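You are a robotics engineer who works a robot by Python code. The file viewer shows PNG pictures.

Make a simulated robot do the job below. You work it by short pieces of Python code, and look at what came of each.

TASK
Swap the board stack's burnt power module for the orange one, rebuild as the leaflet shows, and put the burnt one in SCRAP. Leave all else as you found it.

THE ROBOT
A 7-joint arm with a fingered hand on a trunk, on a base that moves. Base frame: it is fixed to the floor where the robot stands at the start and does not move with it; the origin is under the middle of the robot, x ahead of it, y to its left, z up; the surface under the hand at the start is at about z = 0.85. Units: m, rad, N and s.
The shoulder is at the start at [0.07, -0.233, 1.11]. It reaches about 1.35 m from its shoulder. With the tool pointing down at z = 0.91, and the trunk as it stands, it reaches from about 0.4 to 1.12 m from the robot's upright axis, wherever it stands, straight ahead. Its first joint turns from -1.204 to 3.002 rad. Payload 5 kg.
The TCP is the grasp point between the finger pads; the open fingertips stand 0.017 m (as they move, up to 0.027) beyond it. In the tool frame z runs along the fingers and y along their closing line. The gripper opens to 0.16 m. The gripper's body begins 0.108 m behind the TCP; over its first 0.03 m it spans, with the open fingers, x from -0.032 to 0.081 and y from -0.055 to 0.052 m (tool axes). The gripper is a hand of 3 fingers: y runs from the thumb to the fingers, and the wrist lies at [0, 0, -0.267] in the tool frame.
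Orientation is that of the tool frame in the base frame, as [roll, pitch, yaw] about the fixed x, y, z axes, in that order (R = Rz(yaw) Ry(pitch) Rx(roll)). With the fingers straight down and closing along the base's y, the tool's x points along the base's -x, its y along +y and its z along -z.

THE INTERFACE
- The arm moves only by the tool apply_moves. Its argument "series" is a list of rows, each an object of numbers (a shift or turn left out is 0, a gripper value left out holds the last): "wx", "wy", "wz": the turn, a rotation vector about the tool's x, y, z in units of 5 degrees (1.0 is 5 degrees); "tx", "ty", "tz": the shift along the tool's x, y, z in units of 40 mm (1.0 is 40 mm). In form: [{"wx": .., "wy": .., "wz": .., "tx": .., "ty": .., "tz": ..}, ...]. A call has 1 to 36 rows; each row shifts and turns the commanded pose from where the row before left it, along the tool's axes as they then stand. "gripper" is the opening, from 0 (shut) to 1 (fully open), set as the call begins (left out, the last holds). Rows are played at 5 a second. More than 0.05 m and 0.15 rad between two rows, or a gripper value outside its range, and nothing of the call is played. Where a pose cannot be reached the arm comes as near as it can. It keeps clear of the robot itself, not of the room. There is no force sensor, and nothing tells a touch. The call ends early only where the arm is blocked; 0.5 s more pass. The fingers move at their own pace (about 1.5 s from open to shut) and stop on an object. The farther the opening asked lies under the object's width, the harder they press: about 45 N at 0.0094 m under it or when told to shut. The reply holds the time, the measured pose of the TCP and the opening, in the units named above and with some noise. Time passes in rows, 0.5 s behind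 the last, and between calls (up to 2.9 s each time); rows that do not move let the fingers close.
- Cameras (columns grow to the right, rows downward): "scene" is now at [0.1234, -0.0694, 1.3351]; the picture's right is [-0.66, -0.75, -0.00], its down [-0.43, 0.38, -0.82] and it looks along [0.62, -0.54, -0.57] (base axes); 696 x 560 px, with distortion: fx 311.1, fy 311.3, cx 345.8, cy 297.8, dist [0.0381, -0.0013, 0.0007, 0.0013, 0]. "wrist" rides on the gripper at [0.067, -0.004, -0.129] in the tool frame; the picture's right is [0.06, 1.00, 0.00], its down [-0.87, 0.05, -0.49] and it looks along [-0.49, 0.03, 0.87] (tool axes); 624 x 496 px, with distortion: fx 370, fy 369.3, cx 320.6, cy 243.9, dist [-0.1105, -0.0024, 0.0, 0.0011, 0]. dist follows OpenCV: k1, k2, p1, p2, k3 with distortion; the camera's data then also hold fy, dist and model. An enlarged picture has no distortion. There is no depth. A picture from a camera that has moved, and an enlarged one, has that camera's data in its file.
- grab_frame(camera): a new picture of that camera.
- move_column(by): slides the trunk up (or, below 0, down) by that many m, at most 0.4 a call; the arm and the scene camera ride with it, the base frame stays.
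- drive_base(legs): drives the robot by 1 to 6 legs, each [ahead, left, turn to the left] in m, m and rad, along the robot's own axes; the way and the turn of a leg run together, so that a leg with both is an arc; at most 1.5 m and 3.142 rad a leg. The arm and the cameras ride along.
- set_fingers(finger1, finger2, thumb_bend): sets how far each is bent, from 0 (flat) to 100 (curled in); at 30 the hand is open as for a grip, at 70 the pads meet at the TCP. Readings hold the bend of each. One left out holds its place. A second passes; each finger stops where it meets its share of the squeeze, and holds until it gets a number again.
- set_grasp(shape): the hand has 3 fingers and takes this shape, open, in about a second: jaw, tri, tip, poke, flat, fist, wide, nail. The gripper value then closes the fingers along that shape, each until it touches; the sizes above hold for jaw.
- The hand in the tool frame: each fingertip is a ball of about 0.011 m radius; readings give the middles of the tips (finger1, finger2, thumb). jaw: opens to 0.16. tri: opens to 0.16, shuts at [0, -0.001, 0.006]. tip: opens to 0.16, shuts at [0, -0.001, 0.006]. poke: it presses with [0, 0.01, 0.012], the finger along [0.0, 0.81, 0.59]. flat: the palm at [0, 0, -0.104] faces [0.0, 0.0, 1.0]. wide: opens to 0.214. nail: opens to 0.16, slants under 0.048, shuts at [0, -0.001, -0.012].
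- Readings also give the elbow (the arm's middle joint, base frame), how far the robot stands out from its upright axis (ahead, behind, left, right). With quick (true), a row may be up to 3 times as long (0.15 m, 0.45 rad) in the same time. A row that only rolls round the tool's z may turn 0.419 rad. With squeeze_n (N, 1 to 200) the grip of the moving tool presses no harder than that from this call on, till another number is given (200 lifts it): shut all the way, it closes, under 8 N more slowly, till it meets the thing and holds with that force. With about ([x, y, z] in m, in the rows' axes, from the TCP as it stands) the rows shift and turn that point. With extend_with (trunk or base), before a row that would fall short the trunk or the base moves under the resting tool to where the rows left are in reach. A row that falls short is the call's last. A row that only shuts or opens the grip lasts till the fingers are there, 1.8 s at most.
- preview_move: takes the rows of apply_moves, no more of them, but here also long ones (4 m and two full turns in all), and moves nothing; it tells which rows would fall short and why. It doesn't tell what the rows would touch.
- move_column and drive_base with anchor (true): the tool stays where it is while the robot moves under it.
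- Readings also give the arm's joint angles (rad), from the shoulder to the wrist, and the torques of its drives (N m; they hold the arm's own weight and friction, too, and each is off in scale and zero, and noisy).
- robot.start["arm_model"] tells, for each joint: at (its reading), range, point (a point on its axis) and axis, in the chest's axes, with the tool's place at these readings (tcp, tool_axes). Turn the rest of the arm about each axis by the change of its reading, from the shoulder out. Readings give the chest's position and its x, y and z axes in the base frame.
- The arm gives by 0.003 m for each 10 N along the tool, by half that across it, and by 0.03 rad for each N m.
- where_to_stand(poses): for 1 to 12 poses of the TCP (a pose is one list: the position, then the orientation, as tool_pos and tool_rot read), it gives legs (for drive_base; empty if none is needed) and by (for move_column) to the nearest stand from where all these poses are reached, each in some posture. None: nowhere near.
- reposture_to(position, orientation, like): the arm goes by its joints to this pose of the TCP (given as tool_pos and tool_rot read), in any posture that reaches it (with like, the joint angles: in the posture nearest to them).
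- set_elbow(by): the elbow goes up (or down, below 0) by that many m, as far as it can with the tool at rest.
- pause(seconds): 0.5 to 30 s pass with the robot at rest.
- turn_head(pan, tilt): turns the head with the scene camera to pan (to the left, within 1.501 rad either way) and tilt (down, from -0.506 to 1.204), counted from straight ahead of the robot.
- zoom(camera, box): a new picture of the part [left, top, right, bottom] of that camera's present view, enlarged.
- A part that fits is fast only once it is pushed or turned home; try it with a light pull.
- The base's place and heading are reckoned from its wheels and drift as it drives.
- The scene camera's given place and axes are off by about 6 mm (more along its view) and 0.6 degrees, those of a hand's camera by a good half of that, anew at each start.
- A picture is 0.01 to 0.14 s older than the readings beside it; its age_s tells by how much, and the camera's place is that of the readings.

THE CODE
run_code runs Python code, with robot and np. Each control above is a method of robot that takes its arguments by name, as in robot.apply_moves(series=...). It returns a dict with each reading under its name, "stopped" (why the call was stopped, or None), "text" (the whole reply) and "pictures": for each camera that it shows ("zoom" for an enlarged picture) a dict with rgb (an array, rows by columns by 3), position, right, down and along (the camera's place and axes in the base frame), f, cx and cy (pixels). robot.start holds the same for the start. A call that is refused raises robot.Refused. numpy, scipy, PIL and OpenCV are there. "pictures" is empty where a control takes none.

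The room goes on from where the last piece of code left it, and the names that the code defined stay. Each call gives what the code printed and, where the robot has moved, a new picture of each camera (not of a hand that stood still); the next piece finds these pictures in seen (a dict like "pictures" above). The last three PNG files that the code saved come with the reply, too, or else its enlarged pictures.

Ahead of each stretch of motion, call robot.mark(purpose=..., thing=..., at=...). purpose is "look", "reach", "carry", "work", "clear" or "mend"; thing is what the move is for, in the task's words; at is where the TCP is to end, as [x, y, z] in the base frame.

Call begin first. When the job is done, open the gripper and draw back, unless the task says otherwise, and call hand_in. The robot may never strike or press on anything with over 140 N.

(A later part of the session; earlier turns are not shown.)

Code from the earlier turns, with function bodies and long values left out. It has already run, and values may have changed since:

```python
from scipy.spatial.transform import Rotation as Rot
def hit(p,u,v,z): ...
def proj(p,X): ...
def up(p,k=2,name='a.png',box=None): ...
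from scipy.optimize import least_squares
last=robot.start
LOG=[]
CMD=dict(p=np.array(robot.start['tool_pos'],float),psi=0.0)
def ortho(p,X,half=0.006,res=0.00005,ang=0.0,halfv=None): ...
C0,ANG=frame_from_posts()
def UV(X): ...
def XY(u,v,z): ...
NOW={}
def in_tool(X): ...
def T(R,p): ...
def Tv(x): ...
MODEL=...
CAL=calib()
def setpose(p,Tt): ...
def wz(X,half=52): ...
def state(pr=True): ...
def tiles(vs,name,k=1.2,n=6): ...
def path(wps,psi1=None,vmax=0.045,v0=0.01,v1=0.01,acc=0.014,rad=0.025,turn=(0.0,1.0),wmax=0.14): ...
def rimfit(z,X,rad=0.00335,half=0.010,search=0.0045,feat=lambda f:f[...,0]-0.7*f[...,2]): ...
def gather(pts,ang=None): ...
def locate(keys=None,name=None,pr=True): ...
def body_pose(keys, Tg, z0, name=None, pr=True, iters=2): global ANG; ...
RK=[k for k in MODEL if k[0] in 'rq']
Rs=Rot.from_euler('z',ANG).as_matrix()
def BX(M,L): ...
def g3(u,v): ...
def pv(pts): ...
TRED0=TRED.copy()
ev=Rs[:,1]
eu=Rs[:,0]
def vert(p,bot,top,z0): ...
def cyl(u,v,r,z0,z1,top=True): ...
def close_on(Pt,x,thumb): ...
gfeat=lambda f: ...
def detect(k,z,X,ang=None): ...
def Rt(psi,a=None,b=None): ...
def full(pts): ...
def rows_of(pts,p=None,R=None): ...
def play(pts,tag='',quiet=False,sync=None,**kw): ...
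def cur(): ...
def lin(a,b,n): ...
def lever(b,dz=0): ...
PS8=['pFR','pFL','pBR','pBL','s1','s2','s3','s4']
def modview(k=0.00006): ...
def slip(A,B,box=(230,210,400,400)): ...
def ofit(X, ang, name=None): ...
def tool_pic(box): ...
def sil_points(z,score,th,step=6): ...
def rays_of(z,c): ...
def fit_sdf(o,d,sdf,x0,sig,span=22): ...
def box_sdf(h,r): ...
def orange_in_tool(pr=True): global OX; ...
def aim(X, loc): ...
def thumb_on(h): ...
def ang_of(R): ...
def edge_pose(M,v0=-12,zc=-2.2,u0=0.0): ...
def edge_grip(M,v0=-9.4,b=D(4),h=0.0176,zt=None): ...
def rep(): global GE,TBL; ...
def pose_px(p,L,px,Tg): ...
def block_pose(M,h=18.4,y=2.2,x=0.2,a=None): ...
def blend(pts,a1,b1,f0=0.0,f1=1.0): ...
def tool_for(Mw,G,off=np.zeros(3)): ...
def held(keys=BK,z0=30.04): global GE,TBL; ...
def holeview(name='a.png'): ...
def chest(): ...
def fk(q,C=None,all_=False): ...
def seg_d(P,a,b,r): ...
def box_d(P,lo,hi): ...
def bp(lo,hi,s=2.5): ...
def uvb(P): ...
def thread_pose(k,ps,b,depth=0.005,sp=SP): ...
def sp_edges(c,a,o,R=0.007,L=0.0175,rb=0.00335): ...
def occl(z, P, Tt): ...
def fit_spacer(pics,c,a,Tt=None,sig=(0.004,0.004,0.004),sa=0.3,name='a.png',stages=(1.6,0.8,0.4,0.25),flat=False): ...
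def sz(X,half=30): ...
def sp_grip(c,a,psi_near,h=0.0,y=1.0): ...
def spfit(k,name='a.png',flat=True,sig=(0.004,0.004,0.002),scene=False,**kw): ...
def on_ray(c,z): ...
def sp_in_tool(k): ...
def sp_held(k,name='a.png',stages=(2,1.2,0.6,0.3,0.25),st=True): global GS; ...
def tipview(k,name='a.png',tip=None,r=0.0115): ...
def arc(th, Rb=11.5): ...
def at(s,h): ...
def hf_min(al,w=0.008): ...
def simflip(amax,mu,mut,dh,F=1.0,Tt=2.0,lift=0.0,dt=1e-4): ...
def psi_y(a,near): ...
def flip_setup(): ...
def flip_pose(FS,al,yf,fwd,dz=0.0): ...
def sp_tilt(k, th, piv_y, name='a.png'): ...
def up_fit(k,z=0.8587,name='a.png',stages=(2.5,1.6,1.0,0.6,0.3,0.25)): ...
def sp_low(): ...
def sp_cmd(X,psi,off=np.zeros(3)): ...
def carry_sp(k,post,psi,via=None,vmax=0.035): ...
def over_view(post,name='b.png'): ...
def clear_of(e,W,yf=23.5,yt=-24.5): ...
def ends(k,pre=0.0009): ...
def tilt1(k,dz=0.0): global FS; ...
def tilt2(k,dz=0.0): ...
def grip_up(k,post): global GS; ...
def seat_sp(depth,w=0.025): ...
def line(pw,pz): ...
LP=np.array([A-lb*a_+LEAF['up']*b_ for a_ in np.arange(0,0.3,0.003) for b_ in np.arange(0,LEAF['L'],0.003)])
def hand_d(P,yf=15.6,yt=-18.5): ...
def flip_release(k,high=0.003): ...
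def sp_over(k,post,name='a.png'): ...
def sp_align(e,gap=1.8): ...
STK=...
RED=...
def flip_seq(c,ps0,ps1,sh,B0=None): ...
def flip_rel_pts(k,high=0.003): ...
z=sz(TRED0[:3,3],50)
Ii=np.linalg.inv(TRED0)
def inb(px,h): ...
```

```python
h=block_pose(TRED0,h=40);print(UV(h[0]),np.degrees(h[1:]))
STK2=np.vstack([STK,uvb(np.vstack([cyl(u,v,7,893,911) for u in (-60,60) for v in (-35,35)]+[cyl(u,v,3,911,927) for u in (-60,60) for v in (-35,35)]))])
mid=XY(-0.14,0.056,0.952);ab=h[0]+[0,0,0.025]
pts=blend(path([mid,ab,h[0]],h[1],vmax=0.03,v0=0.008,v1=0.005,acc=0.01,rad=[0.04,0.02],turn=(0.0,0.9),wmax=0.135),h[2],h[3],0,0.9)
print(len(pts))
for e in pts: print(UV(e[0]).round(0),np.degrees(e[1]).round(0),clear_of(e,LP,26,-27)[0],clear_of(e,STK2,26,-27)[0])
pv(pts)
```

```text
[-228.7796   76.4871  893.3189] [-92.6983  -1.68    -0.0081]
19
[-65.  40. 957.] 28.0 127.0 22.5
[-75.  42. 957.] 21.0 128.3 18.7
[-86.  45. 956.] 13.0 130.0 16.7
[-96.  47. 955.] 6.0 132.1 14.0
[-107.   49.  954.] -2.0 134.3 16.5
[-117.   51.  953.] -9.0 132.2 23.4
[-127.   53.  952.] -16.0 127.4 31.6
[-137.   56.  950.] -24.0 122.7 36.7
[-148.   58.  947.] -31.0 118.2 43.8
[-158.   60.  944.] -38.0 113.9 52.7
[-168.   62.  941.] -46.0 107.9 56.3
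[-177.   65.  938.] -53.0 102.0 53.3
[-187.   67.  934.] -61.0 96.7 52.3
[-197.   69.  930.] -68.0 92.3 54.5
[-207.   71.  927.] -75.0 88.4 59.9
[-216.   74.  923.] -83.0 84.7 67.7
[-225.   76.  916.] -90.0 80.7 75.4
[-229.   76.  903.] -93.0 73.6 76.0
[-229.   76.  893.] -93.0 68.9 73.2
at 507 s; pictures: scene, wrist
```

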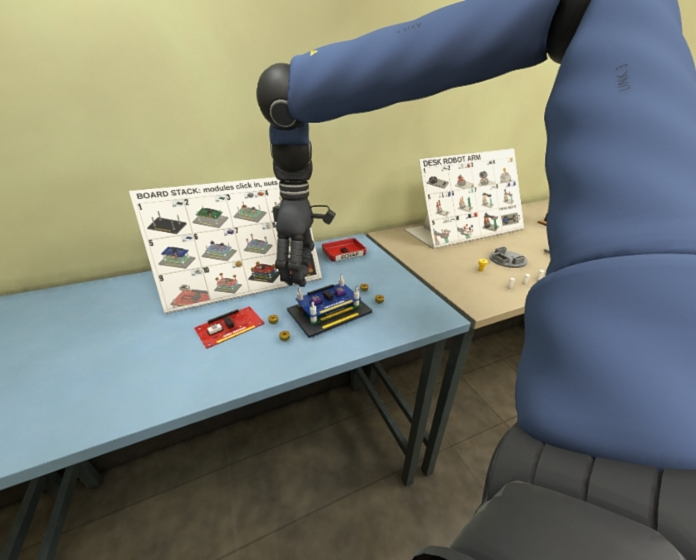

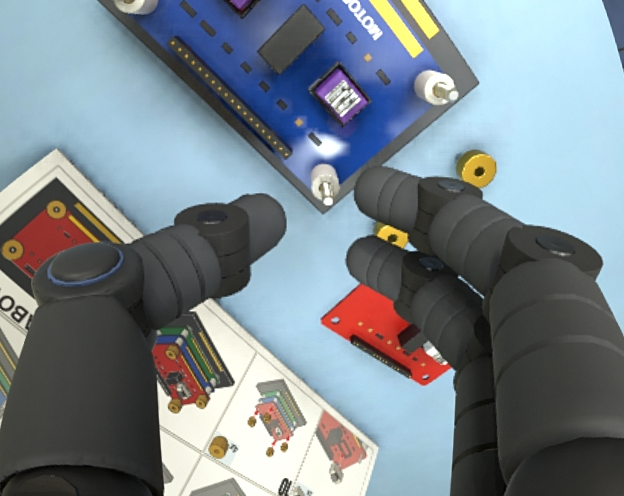

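```python
h=block_pose(TRED0,h=37);ab=h[0]+[0,0,0.028]
pts=blend(path([mid,ab,h[0]],h[1],vmax=0.03,v0=0.008,v1=0.005,acc=0.01,rad=[0.04,0.02],turn=(0.0,0.9),wmax=0.135),h[2],h[3],0,0.9)
robot.mark(purpose='reach',thing='red board',at=[float(x) for x in block_pose(TRED0)[0]])
play(pts,'over red block',gripper=0.031/0.16,squeeze_n=30)
state();TBL=body_pose(RK,TRED0,50.04,name='a.png')
up(wz(BX(TBL,(0,0,10)),80),1.6,'b.png')
```

```text
t 511.4 cmd [ 0.7508 -0.2348  0.8903] -92.7 w 0.0308 tips [[14.7, 25.8, 5.5], [-15.1, 25.5, 6.5], [-0.3, -27.4, 5.2]] j [-0.956, 2.485, 0.983, 1.89, -1.23, 0.363, 2.775]
  TCP [ 0.7486 -0.2355  0.8899] off [-2.1 -0.8 -0.5  4.1  3.4  3.3]
  board r2 r3 r4 q0 q2 q7 | uvz [-229.21   79.35  852.89] rot deg [ 0.57 -0.09  6.02] sd [0.05 0.04 0.23] [0.55 0.2  0.06] | in tool [ 0.84  3.97 37.08]
at 511 s; pictures: scene, wrist, a.png, b.png
```

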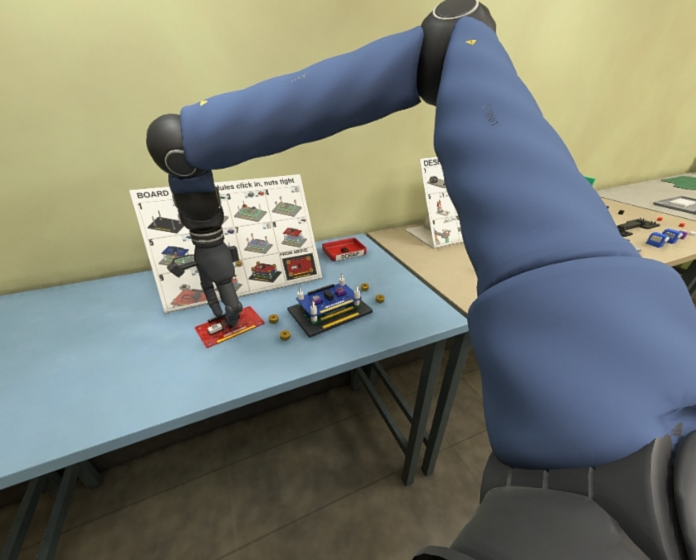

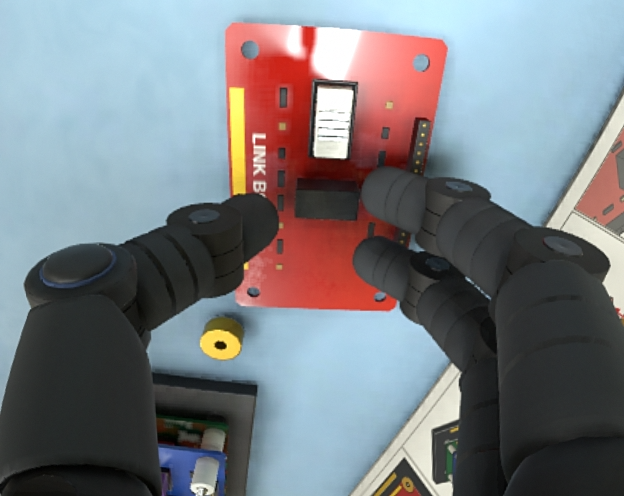

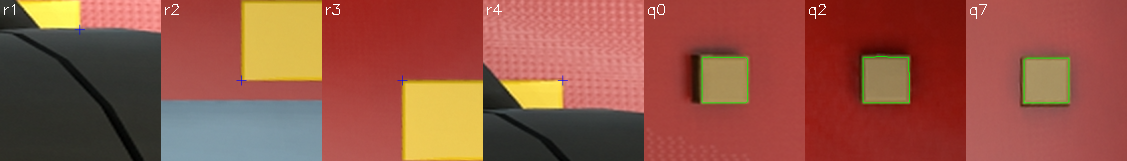

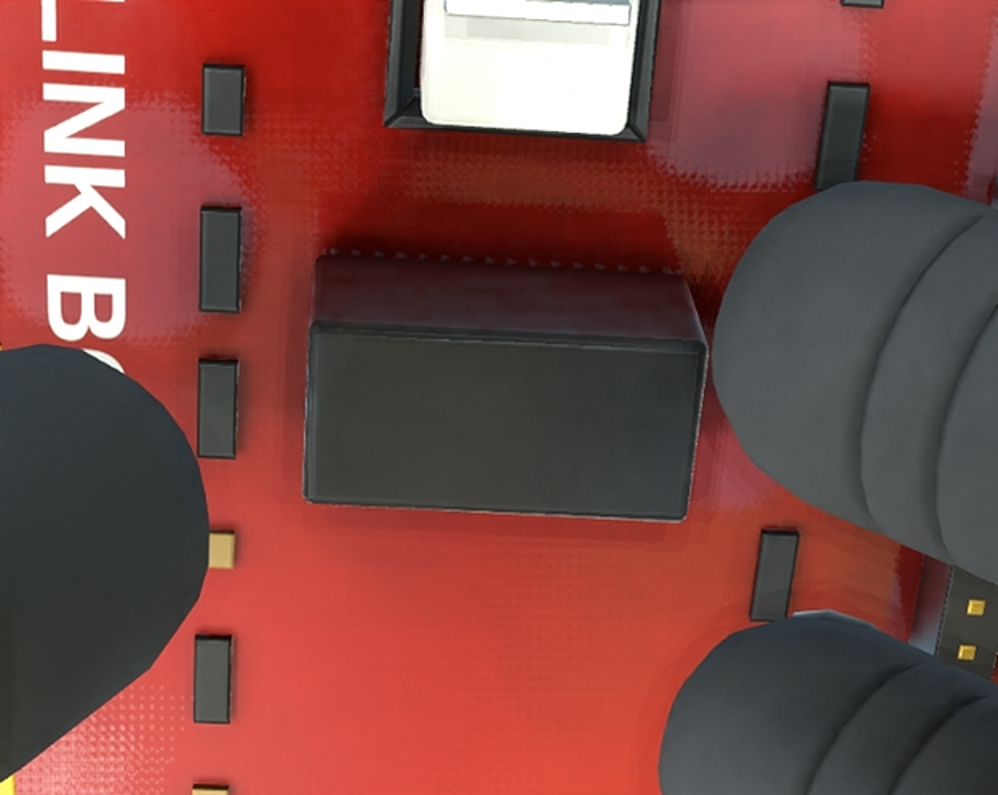

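```python
z=wz(BX(TBL,(0,0,10)),80);Ii=np.linalg.inv(TBL)
for px in [(311,322),(707,342),(686,521),(304,502)]: print(((Ii@np.append(hit(z,*(np.array(px)/1.6),TBL[2,3]+0.015),1))[:3]*1000).round(1))
q=aim(TBL[:3,3],(0.2,2.2,20));p0=CMD['p'].copy();print((q-p0)*1000)
d=q-p0
play([(p0+np.array([d[0]*fx,d[1]*fx,d[2]*fz]),CMD['psi']) for fx,fz in ((0.7,0.1),(1,0.4),(1,0.75),(1,0.95),(1,1))],'around red block',sync=False,gripper=0.027/0.16,squeeze_n=30)
state();TBL=body_pose(RK,TBL,50.04);Ii=np.linalg.inv(TBL)
print('  tips in board',[((Ii@np.append(NOW['p']+NOW['R']@np.array(t),1))[:3]*1000).round(1).tolist() for t in last['fingertips']])
up(wz(BX(TBL,(0,0,10)),80),1.6,'b.png')
```

```text
[ -7.2 -13.6  15.1]
[-7.3 13.8 14.9]
[ 6.4 14.  14.9]
[  6.5 -13.6  15.1]
[  2.2349   0.6096 -17.027 ]
t 512.7 cmd [ 0.753  -0.2341  0.8733] -92.7 w 0.0275 tips [[15.2, 24.1, 6.2], [-15.2, 23.7, 6.5], [0.3, -25.3, 3.6]] j [-0.976, 2.492, 0.972, 1.885, -1.211, 0.346, 2.779]
  TCP [ 0.7527 -0.2345  0.8745] off [-0.3 -0.3  1.2  5.3  2.6  5.2]
  board r2 r3 q0 q2 q3 q5 q7 | uvz [-228.06   79.46  853.89] rot deg [-0.1  -0.13  5.97] sd [0.05 0.04 0.13] [0.23 0.14 0.05] | in tool [-1.49  0.34 20.61]
  tips in board [[-16.7, 23.2, 15.2], [13.7, 23.0, 14.7], [-1.5, -26.1, 16.3]]
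at 513 s; pictures: scene, wrist, b.png
```

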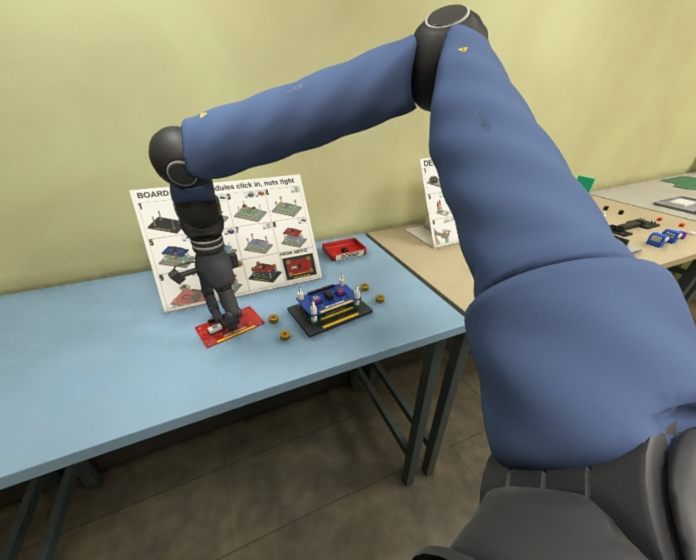

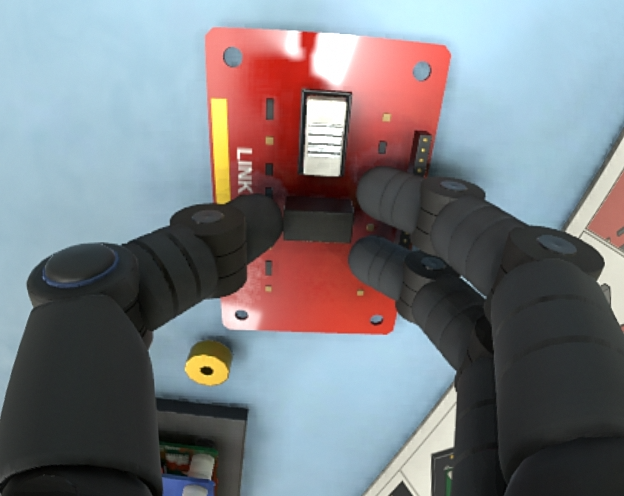

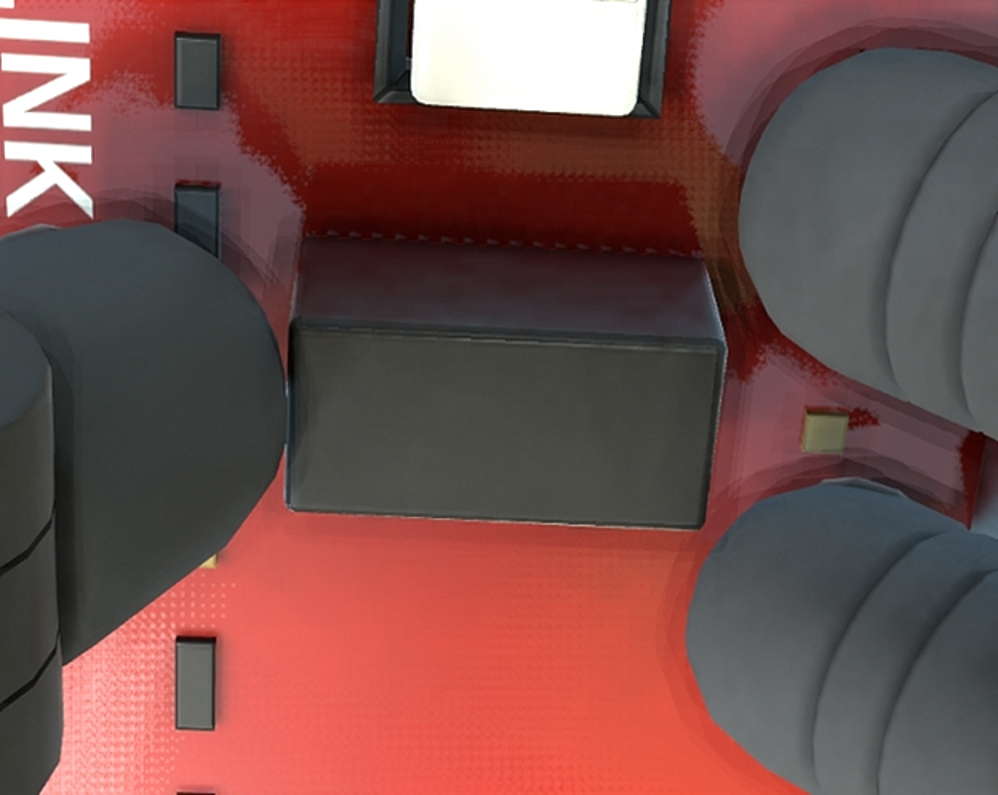

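```python
q=aim(TBL[:3,3],(-0.15,1.9,16.2));p0=CMD['p'].copy();d=q-p0;print(d*1000)
play([(p0+np.array([d[0]*fx,d[1]*fx,d[2]*fz]),CMD['psi']) for fx,fz in ((1,0.1),(1,0.6),(1,1))],'red nails down',sync=False)
def tipsb():
    Ii=np.linalg.inv(TBL);print('  tips in board',[((Ii@np.append(NOW['p']+NOW['R']@np.array(t),1))[:3]*1000).round(1).tolist() for t in last['fingertips']])
state();TBL=body_pose(RK,TBL,50.04);tipsb()
up(wz(BX(TBL,(0,0,10)),80),1.6,'b.png')
```

```text
[-1.4948 -1.254  -4.4534]
t 513.5 cmd [ 0.7515 -0.2354  0.8688] -92.7 w 0.0276 tips [[15.2, 24.1, 6.2], [-15.2, 23.7, 6.5], [0.3, -25.3, 3.6]] j [-0.977, 2.489, 0.969, 1.887, -1.208, 0.342, 2.777]
  TCP [ 0.7528 -0.2356  0.8712] off [ 1.3 -0.2  2.4  5.3  2.2  5.8]
  board r2 r3 q0 q2 q3 q5 q7 | uvz [-229.2    80.09  853.12] rot deg [-0.05 -0.18  6.02] sd [0.04 0.04 0.12] [0.23 0.14 0.05] | in tool [ 0.73  1.02 18.11]
  tips in board [[-14.5, 22.7, 12.7], [15.9, 22.4, 12.1], [0.7, -26.7, 13.8]]
at 514 s; pictures: scene, wrist, b.png
```

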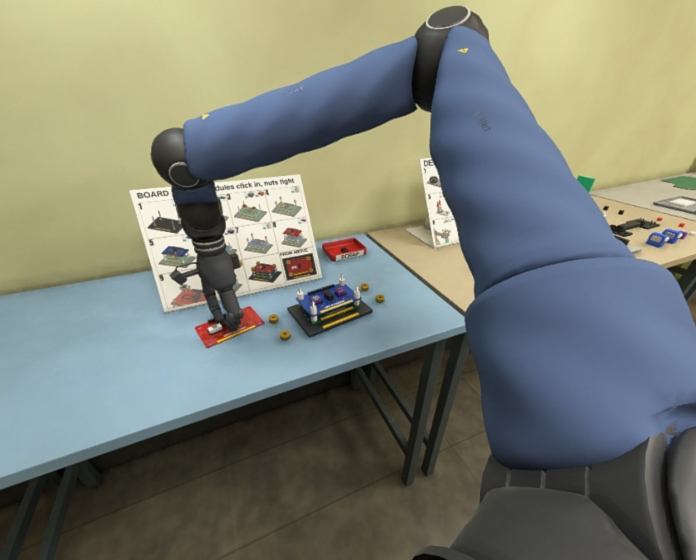

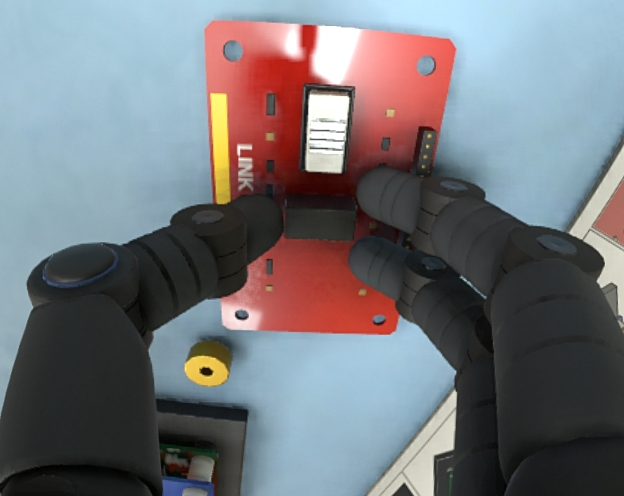

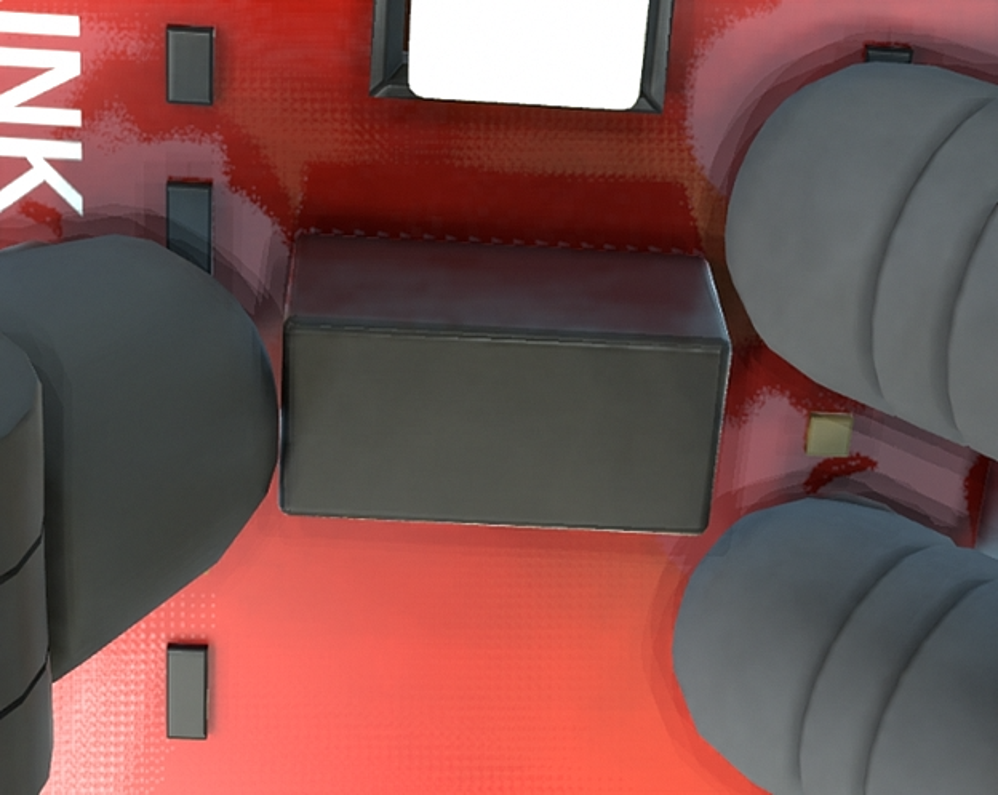

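```python
q=aim(TBL[:3,3],(0.1,1.4,18.11))
play([(q,CMD['psi'])]*4,'close on red block',sync=False,gripper=0.012/0.16,squeeze_n=3)
state();TBL=body_pose(RK,TBL,50.04);tipsb()
GE=np.linalg.inv(NOW['T'])@TBL;GE0=GE.copy();print(GE)
up(wz(BX(TBL,(0,0,10)),80),1.6,'b.png')
```

```text
t 514.7 cmd [ 0.7512 -0.2348  0.8688] -92.7 w 0.0177 tips [[15.4, 20.1, 6.2], [-15.1, 16.9, 6.8], [-0.4, -23.4, 5.4]] j [-0.977, 2.494, 0.969, 1.883, -1.213, 0.346, 2.784]
  TCP [ 0.7516 -0.235   0.8722] off [ 0.4 -0.2  3.4  0.5  5.3 -2.1]
  board r2 r3 q0 q2 q7 | uvz [-229.49   79.76  853.73] rot deg [ 0.45 -0.18  6.14] sd [0.05 0.05 0.23] [0.7  0.17 0.09] | in tool [ 0.54  1.96 18.52]
  tips in board [[-14.7, 18.0, 12.7], [15.8, 14.7, 11.9], [0.9, -25.6, 12.7]]
[[-1.      0.0043  0.0036  0.0005]
 [ 0.0043  0.9999  0.0163  0.002 ]
 [-0.0035  0.0163 -0.9999  0.0185]
 [ 0.      0.      0.      1.    ]]
at 515 s; pictures: scene, wrist, b.png
```

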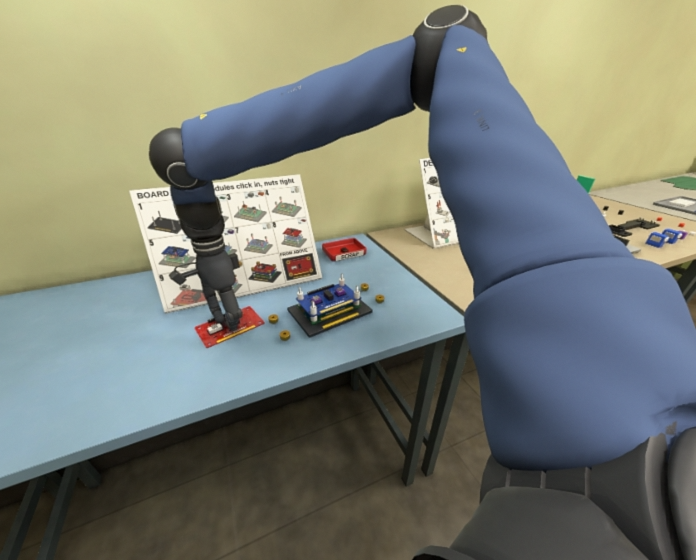

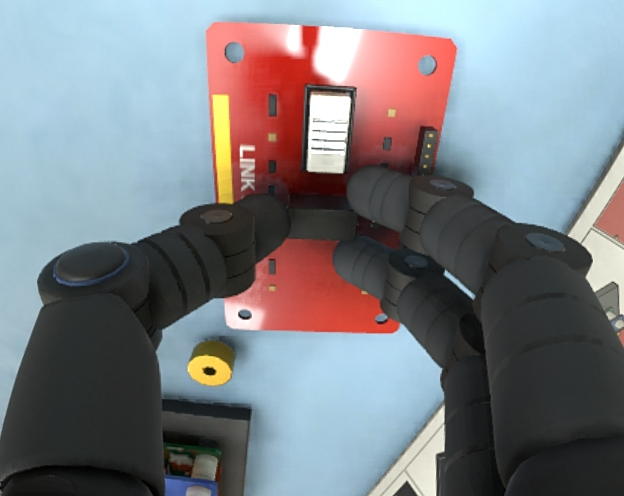

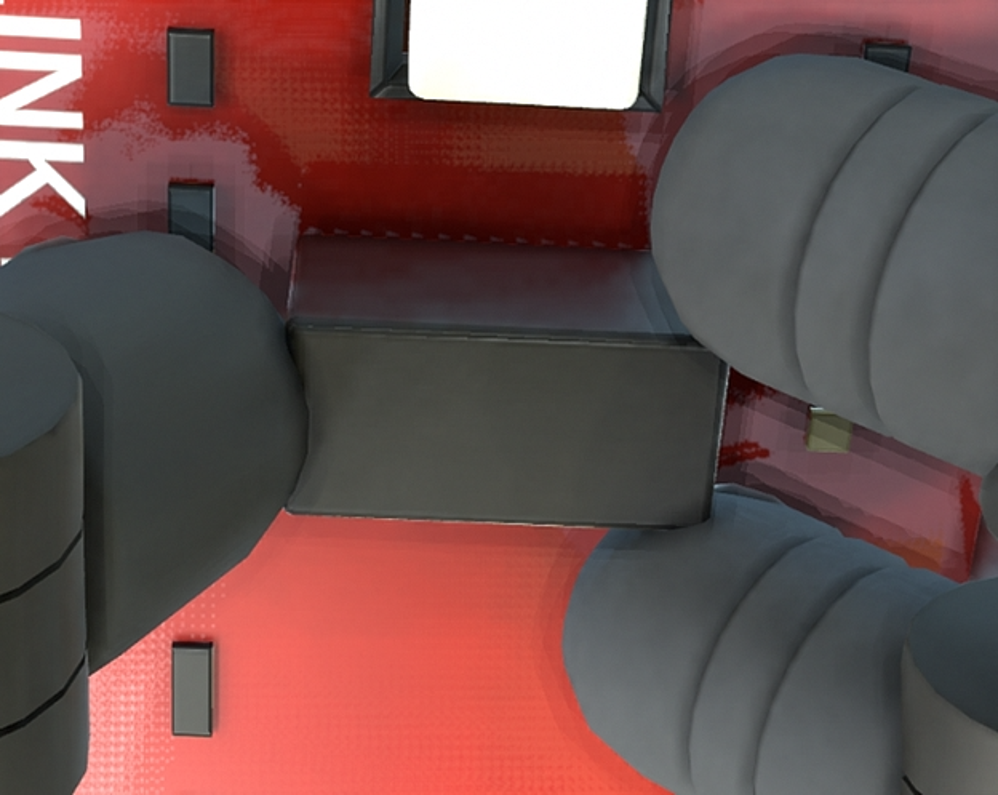

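```python
Gp=GE.copy();Gp[:3,3]=[0.0,0.0035,0.0186];Gp[:3,:3]=Rot.from_rotvec([0.0,0,0]).as_matrix()@GE[:3,:3]
Mw=T(Rs,XY(0,0,0.9355));h=tool_for(Mw,Gp);print(UV(h[0]),np.degrees(h[1:]))
p0=CMD['p'].copy();zt=0.9475+0.0186
w1=p0+[0,0,0.035];w2=XY(-0.160,0.052,zt);w3=np.append(h[0][:2],zt)
pts=blend(path([w1,w2,w3,h[0]],h[1],vmax=0.036,v0=0.008,v1=0.004,acc=0.009,rad=[0.02,0.03,0.012],turn=(0.15,0.8)),h[2],h[3],0.1,0.7)
cor=np.array([(u,v,-2.5) for u in np.linspace(-70,70,29) for v in np.linspace(-45,45,19)])/1000
OB2=np.vstack([STK2,uvb(np.vstack([cyl(-133.5,-35.6,12,851,866),cyl(-132.2,36.9,12,851,866)]))])
from scipy.spatial import cKDTree
kt=cKDTree(OB2)
for e in pts:
    Mb=T(Rt(*e[1:]),e[0])@Gp;W_=cor@Mb[:3,:3].T+Mb[:3,3]
    print(UV(Mb[:3,3]).round(0),(kt.query(W_)[0].min()*1000).round(1))
print(pv(pts))
```

```text
[  0.0506  -3.8034 954.0403] [-98.9572  -0.9354   0.2068]
[-229.   81.  862.] 11.7
[-227.   80.  881.] 14.8
[-211.   74.  902.] 33.1
[-187.   66.  923.] 48.1
[-161.   56.  942.] 28.8
[-129.   45.  948.] 18.1
[-97.  34. 948.] 18.1
[-65.  23. 948.] 18.1
[-36.  12. 948.] 18.1
[-14.   5. 948.] 18.1
[ -0.   0. 943.] 13.8
[ -0.  -0. 935.] 6.3
every row is in reach
at 515 s; pictures: scene, wrist
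```

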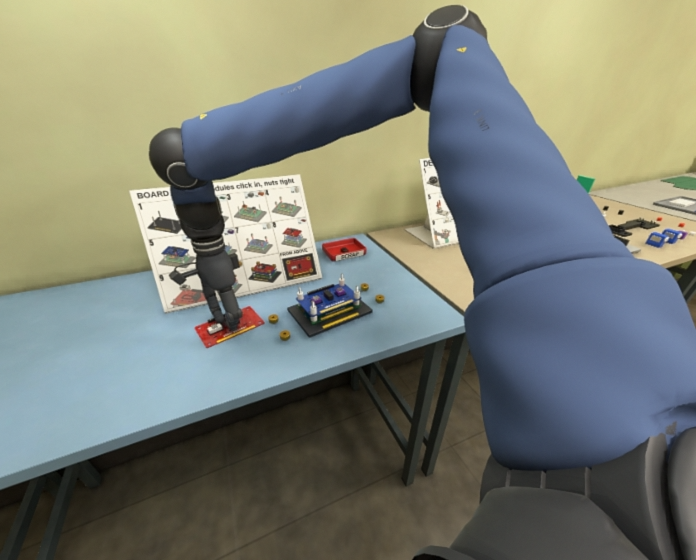

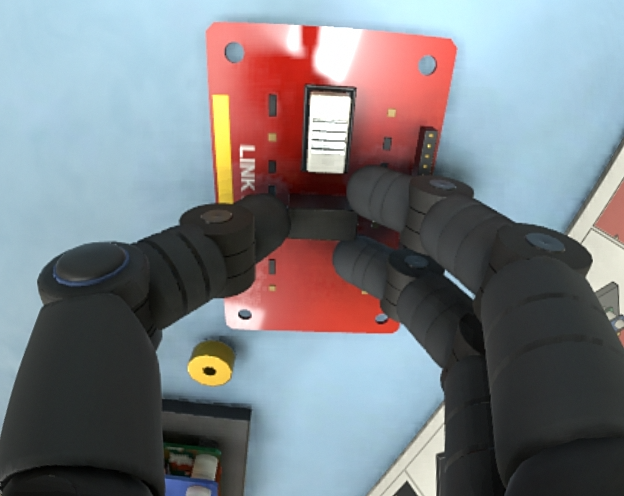

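```python
robot.mark(purpose='carry',thing='red board',at=[float(x) for x in h[0]])
p0=CMD['p'].copy()
play([(p0+[0,0,d],CMD['psi']) for d in (0.006,0.015)],'lift red',sync=False,squeeze_n=2.5)
held(RK,50.04)
up(wz(BX(TBL,(0,0,10)),80),1.6,'b.png')
```

```text
t 515.6 cmd [ 0.7512 -0.2348  0.8838] -92.7 w 0.0174 tips [[15.4, 20.1, 6.2], [-14.8, 17.9, 5.9], [0.6, -21.9, 4.6]] j [-0.958, 2.492, 0.97, 1.89, -1.22, 0.356, 2.787]
  TCP [ 0.7494 -0.2349  0.8837] off [-1.7 -0.1 -0.1  1.5  1.  -4.2]
  board r2 r3 q0 q2 q5 q7 | uvz [-228.99   77.88  865.08] rot deg [ 1.52 -1.4   6.15] sd [0.05 0.04 0.14] [0.36 0.17 0.07] | in tool [ 0.27  2.13 18.67]
  slip [-0.28  0.17  0.16] [-0.77 -1.33 -0.17]
  tips in board [[-14.7, 18.0, 12.9], [15.5, 15.6, 12.4], [-0.1, -24.1, 14.0]]
at 516 s; pictures: scene, wrist, b.png
```

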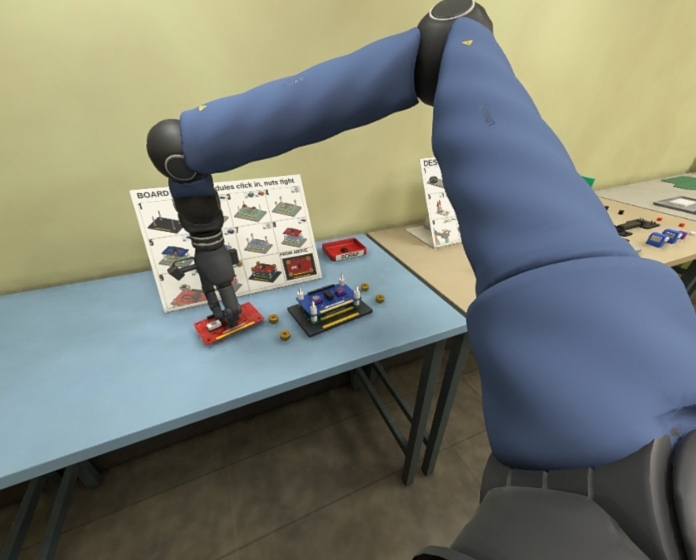

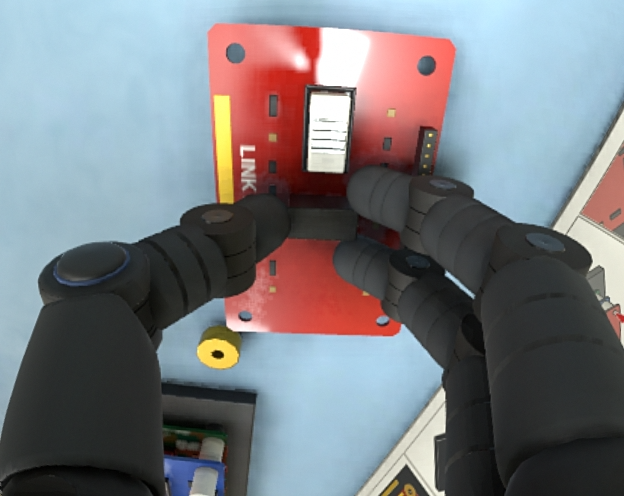

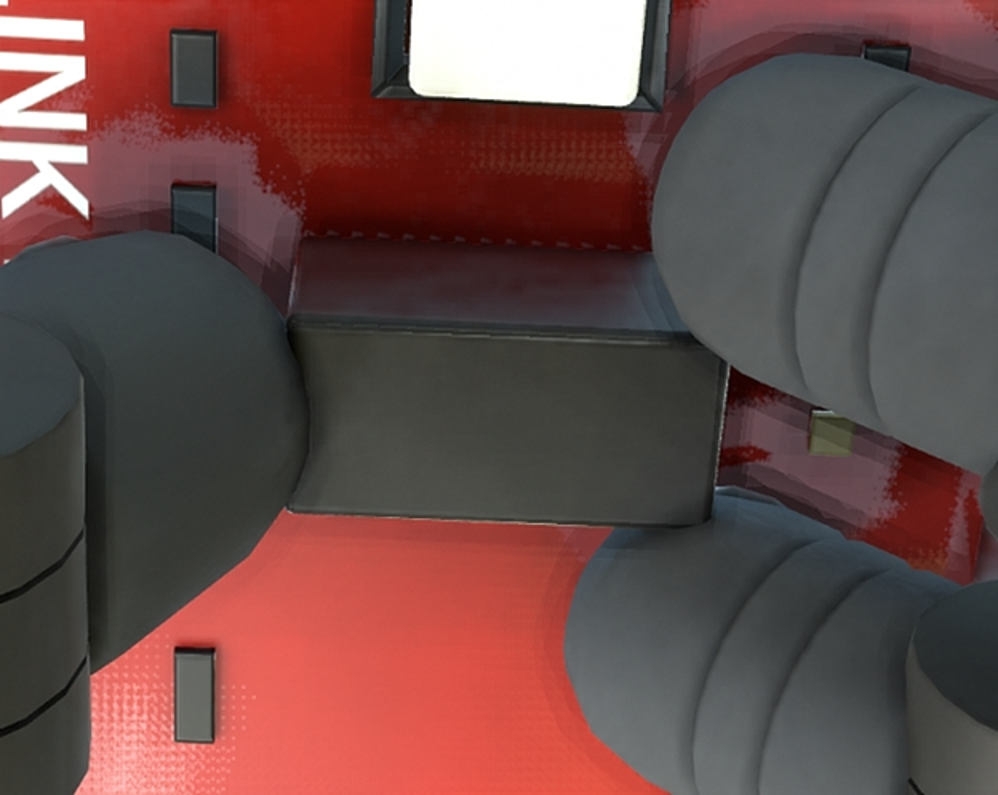

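```python
Gp=GE.copy()
Mw=T(Rs,XY(0,0,0.9355));h=tool_for(Mw,Gp);print(UV(h[0]),np.degrees(h[1:]))
p0=CMD['p'].copy()
w1=p0+[0,0,0.022];w2=XY(-0.160,0.052,zt);w3=np.append(h[0][:2],zt)
pts=blend(path([w1,w2,w3,h[0]],h[1],vmax=0.036,v0=0.008,v1=0.004,acc=0.009,rad=[0.02,0.03,0.012],turn=(0.15,0.8)),h[2],h[3],0.05,0.5)
play(pts,'red to posts',sync=False)
held(RK,50.04);holeview()
locate(PS8,'c.png');TBL=NOW['T']@GE;print(UV(TBL[:3,3]),np.degrees(Rot.from_matrix(Rs.T@TBL[:3,:3]).as_rotvec()))
up(sz(XY(0,0,0.92),50),1.6,'b.png')
```

```text
[  0.7513  -2.1878 954.1517] [-99.1123  -0.1662   1.5394]
t 518.3 cmd [ 0.6382 -0.4497  0.9542] -99.1 w 0.017 tips [[15.4, 20.1, 6.2], [-14.7, 17.6, 6.7], [0.6, -21.9, 4.6]] j [-0.457, 2.244, 0.487, 2.032, -1.194, 0.503, 2.606]
  TCP [ 0.6368 -0.4511  0.9553] off [-1.3 -1.4  1.1  1.9  4.5  1.6]
  board r2 r3 q2 q7 | uvz [  1.62  -0.96 937.  ] rot deg [-0.86 -0.2   0.17] sd [0.06 0.07 0.89] [0.86 1.2  0.14] | in tool [ 0.24  2.36 18.31]
  slip [-0.31  0.4  -0.2 ] [-0.18 -1.6  -0.24]
  tips in board [[-14.6, 17.7, 12.8], [15.4, 15.0, 11.3], [-0.1, -24.4, 13.4]]
  feats  (0 dropped) max 0.00 shift [0. 0. 0. 0. 0. 0.] {'r': [-0.6, -0.8, 0.2], 'b': [-0.1, 0.8, -0.3], 'g': [0.1, -0.2, 2.7]}
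  TCP [ 0.6368 -0.4511  0.9553] off [-1.3 -1.4  1.1  1.9  4.5  1.6]
[  1.6197  -0.9564 936.9985] [-0.8612 -0.1983  0.1748]
at 518 s; pictures: scene, wrist, a.png, b.png
```

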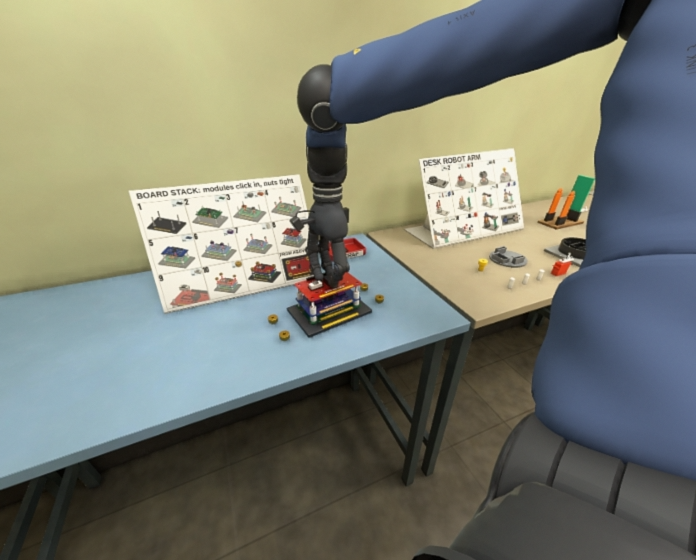

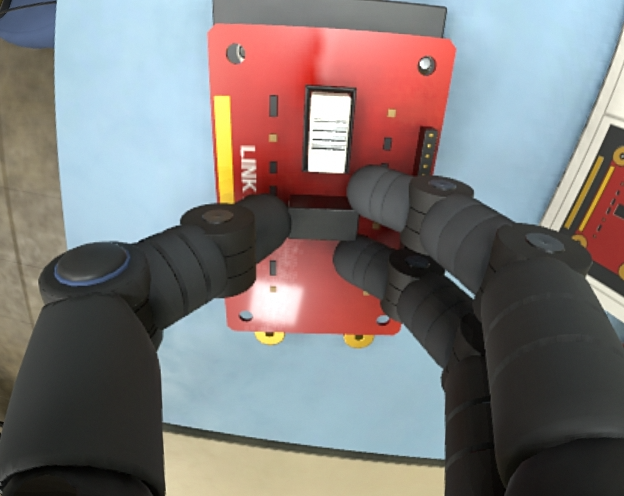

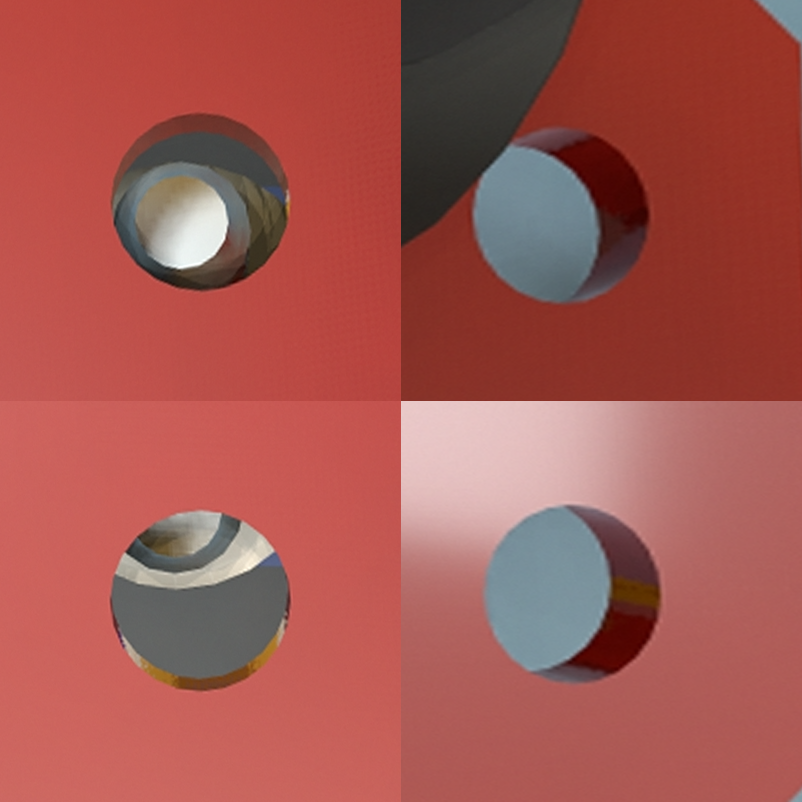

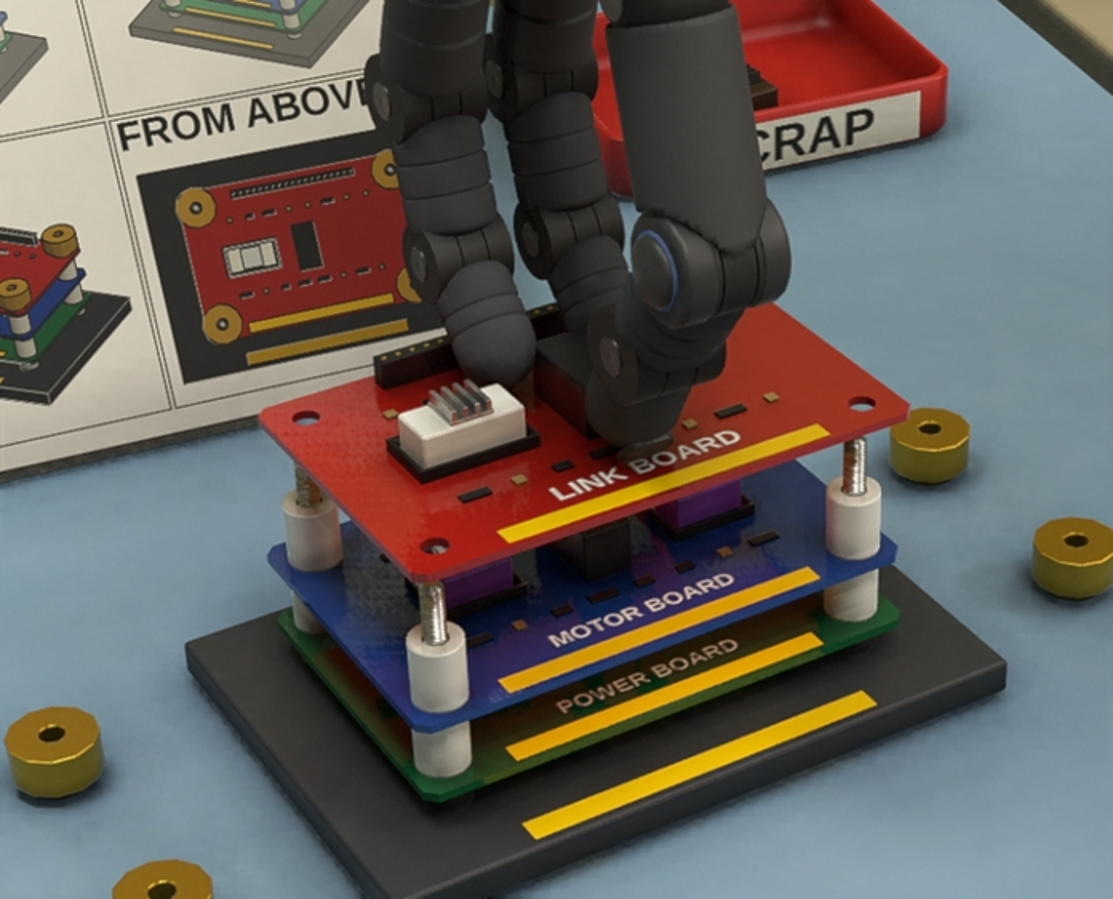

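```python
def circ_pts(z,X,rad,half=0.007,search=0.0025,feat=lambda f:f[...,0]-0.7*f[...,2],sign=1):
    return rimfit(z,X,rad=rad,half=half+0.003,search=search,feat=(lambda f:sign*feat(f)))
def red_fit(Tg,holes_px=None,name='a.png'):
    # rays to the four hole middles (top rim) and the marks, then one pose
    loc={k:np.array([MODEL[k][0],MODEL[k][1],MODEL[k][2]-50.04])/1000 for k in RK}
    obs,vs=gather({k:(Tg@np.append(v,1))[:3] for k,v in loc.items()})
    L=[loc[o['k']] for o in obs];XYs=[o['xy'] for o in obs];names=[o['k'] for o in obs]
    for i,(u,v) in enumerate([(-60,35),(60,35),(-60,-35),(60,-35)]):
        X=BX(Tg,(u,v,0));z=wz(X,40);px=holes_px[i]
        if px is None: continue
        P=X+eu*(px[0]-200)*0.00004-ev*(px[1]-200)*0.00004;m=proj(z,P)[0]
        L.append(np.array([u,v,0])/1000);XYs.append(np.array([(m[0]-z['cx'])/z['f'],(m[1]-z['cy'])/z['f']]));names.append('h%d'%i)
    I=np.linalg.inv(NOW['T']@CAL['X']);L=np.array(L);XYs=np.array(XYs)
    def res(x):
        c=(I@Tg@Tv(x)@np.c_[L,np.ones(len(L))].T).T;return ((c[:,:2]/c[:,2:3]-XYs)*c[:,2:3]*1000).ravel()
    s=least_squares(res,np.zeros(6),x_scale=0.001,loss='soft_l1',f_scale=0.1)
    print(dict(zip(names,np.linalg.norm(s.fun.reshape(-1,2),axis=1).round(2))))
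    M=Tg@Tv(s.x);print('  red',UV(M[:3,3]).round(2),np.degrees(Rot.from_matrix(Rs.T@M[:3,:3]).as_rotvec()).round(2),'in tool',in_tool(M[:3,3]).round(2));return M
T_old=TBL.copy()
M=red_fit(T_old,[(200.5,201.5),(160,215),(201,199),(171,193)])
# BL tip: middle at (182,222) in the first tile
X=BX(T_old,(-60,35,0));P=X+eu*(182-200)*0.00004-ev*(222-200)*0.00004;o=setpose(NOW['w'],NOW['T'])['position']
tipBL=o+(P-o)*(0.927-o[2])/(P[2]-o[2]);print('tip BL seen at',UV(tipBL))
for u,v in [(-60,35),(60,35),(-60,-35),(60,-35)]: print((u,v),UV(BX(M,(u,v,-2.5))).round(2))
vs=[]
for u,v in [(-0.09,0.06),(-0.09,-0.062),(-0.09,0.0)]:
    X=XY(u,v,0.8628);im,_=ortho(wz(X,40),X,0.008,res=0.00004,ang=ANG);im=im.copy();im[200,::4]=(255,0,0);im[::4,200]=(255,0,0);vs.append(im)
tiles(vs,'a.png',1.0,3)
```

```text
{'r2': np.float64(0.05), 'r3': np.float64(0.02), 'q2': np.float64(0.08), 'q7': np.float64(0.05), 'h0': np.float64(0.04), 'h1': np.float64(0.02), 'h2': np.float64(0.06), 'h3': np.float64(0.02)}
  red [  1.65  -0.95 936.15] [-1.34  0.62  0.14] in tool [ 0.18  2.37 19.16]
tip BL seen at [-59.1852  35.4109 927.    ]
(-60, 35) [-58.47  33.84 933.49]
(60, 35) [ 61.53  34.12 932.18]
(-60, -35) [-58.28 -36.14 935.12]
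(60, -35) [ 61.71 -35.86 933.81]
at 518 s; pictures: a.png
```

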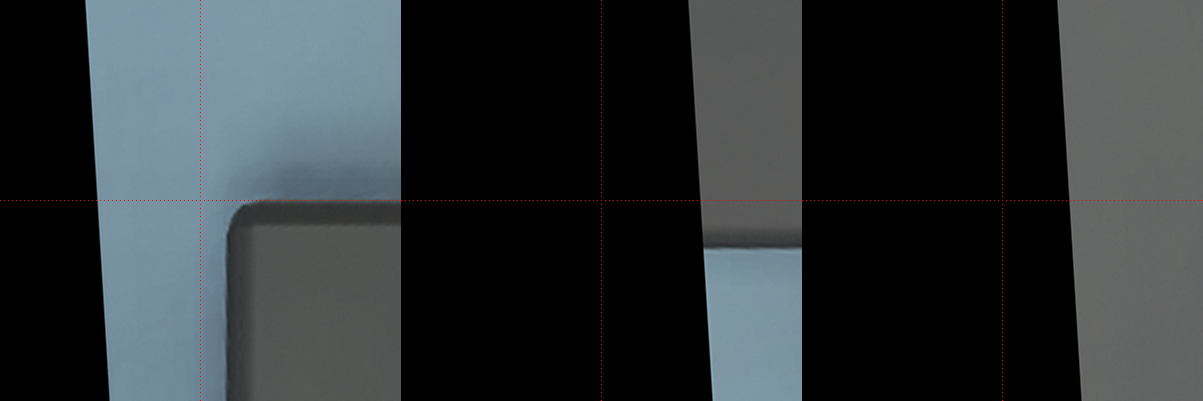

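```python
X=BX(T_old,(-60,-35,0));P=X+eu*(180-200)*0.00004-ev*(108-200)*0.00004
print('tip FL seen at',UV(o+(P-o)*(0.927-o[2])/(P[2]-o[2])))
TBL=M;GE=np.linalg.inv(NOW['T'])@TBL
def board_cmd(Mw,gain=1.0):
    # command that takes the held board from where it is seen to Mw
    Tn=Mw@np.linalg.inv(GE);Rc_=Tn[:3,:3]@NOW['R'].T@Rt(CMD['psi']);d=Tn[:3,3]-NOW['p'];d[:2]*=gain
    return (CMD['p']+d,*ang_of(Rc_))
h=board_cmd(T(Rs,XY(0.0008,0.0004,0.9315)),0.8);print(UV(h[0]),np.degrees(h[1:]))
p0=CMD['p'].copy()
play([(np.append(h[0][:2],p0[2]-0.001),*h[1:]),h],'red over tips',sync=False)
held(RK,50.04);T_old=TBL.copy();holeview()
```

```text
tip FL seen at [-59.0417 -34.3688 927.    ]
[ -0.099   -1.4648 949.4507] [-99.2246  -1.51     0.9265]
t 519.0 cmd [ 0.639  -0.449   0.9495] -99.2 w 0.017 tips [[15.4, 20.1, 6.2], [-14.7, 17.6, 6.7], [0.6, -21.9, 4.6]] j [-0.459, 2.238, 0.487, 2.049, -1.182, 0.464, 2.627]
  TCP [ 0.6397 -0.45    0.9498] off [ 0.7 -1.   0.4  4.3 -0.5 -0.2]
  board r2 r3 q2 q7 | uvz [  0.21   2.23 931.42] rot deg [ 0.57 -0.5  -0.07] sd [0.06 0.07 0.89] [0.86 1.2  0.14] | in tool [ 0.22  2.38 18.46]
  slip [-0.32  0.42 -0.06] [-0.01 -1.46 -0.24]
  tips in board [[-14.7, 17.6, 13.0], [15.4, 14.9, 11.6], [-0.2, -24.5, 13.5]]
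at 519 s; pictures: scene, wrist, a.png
```

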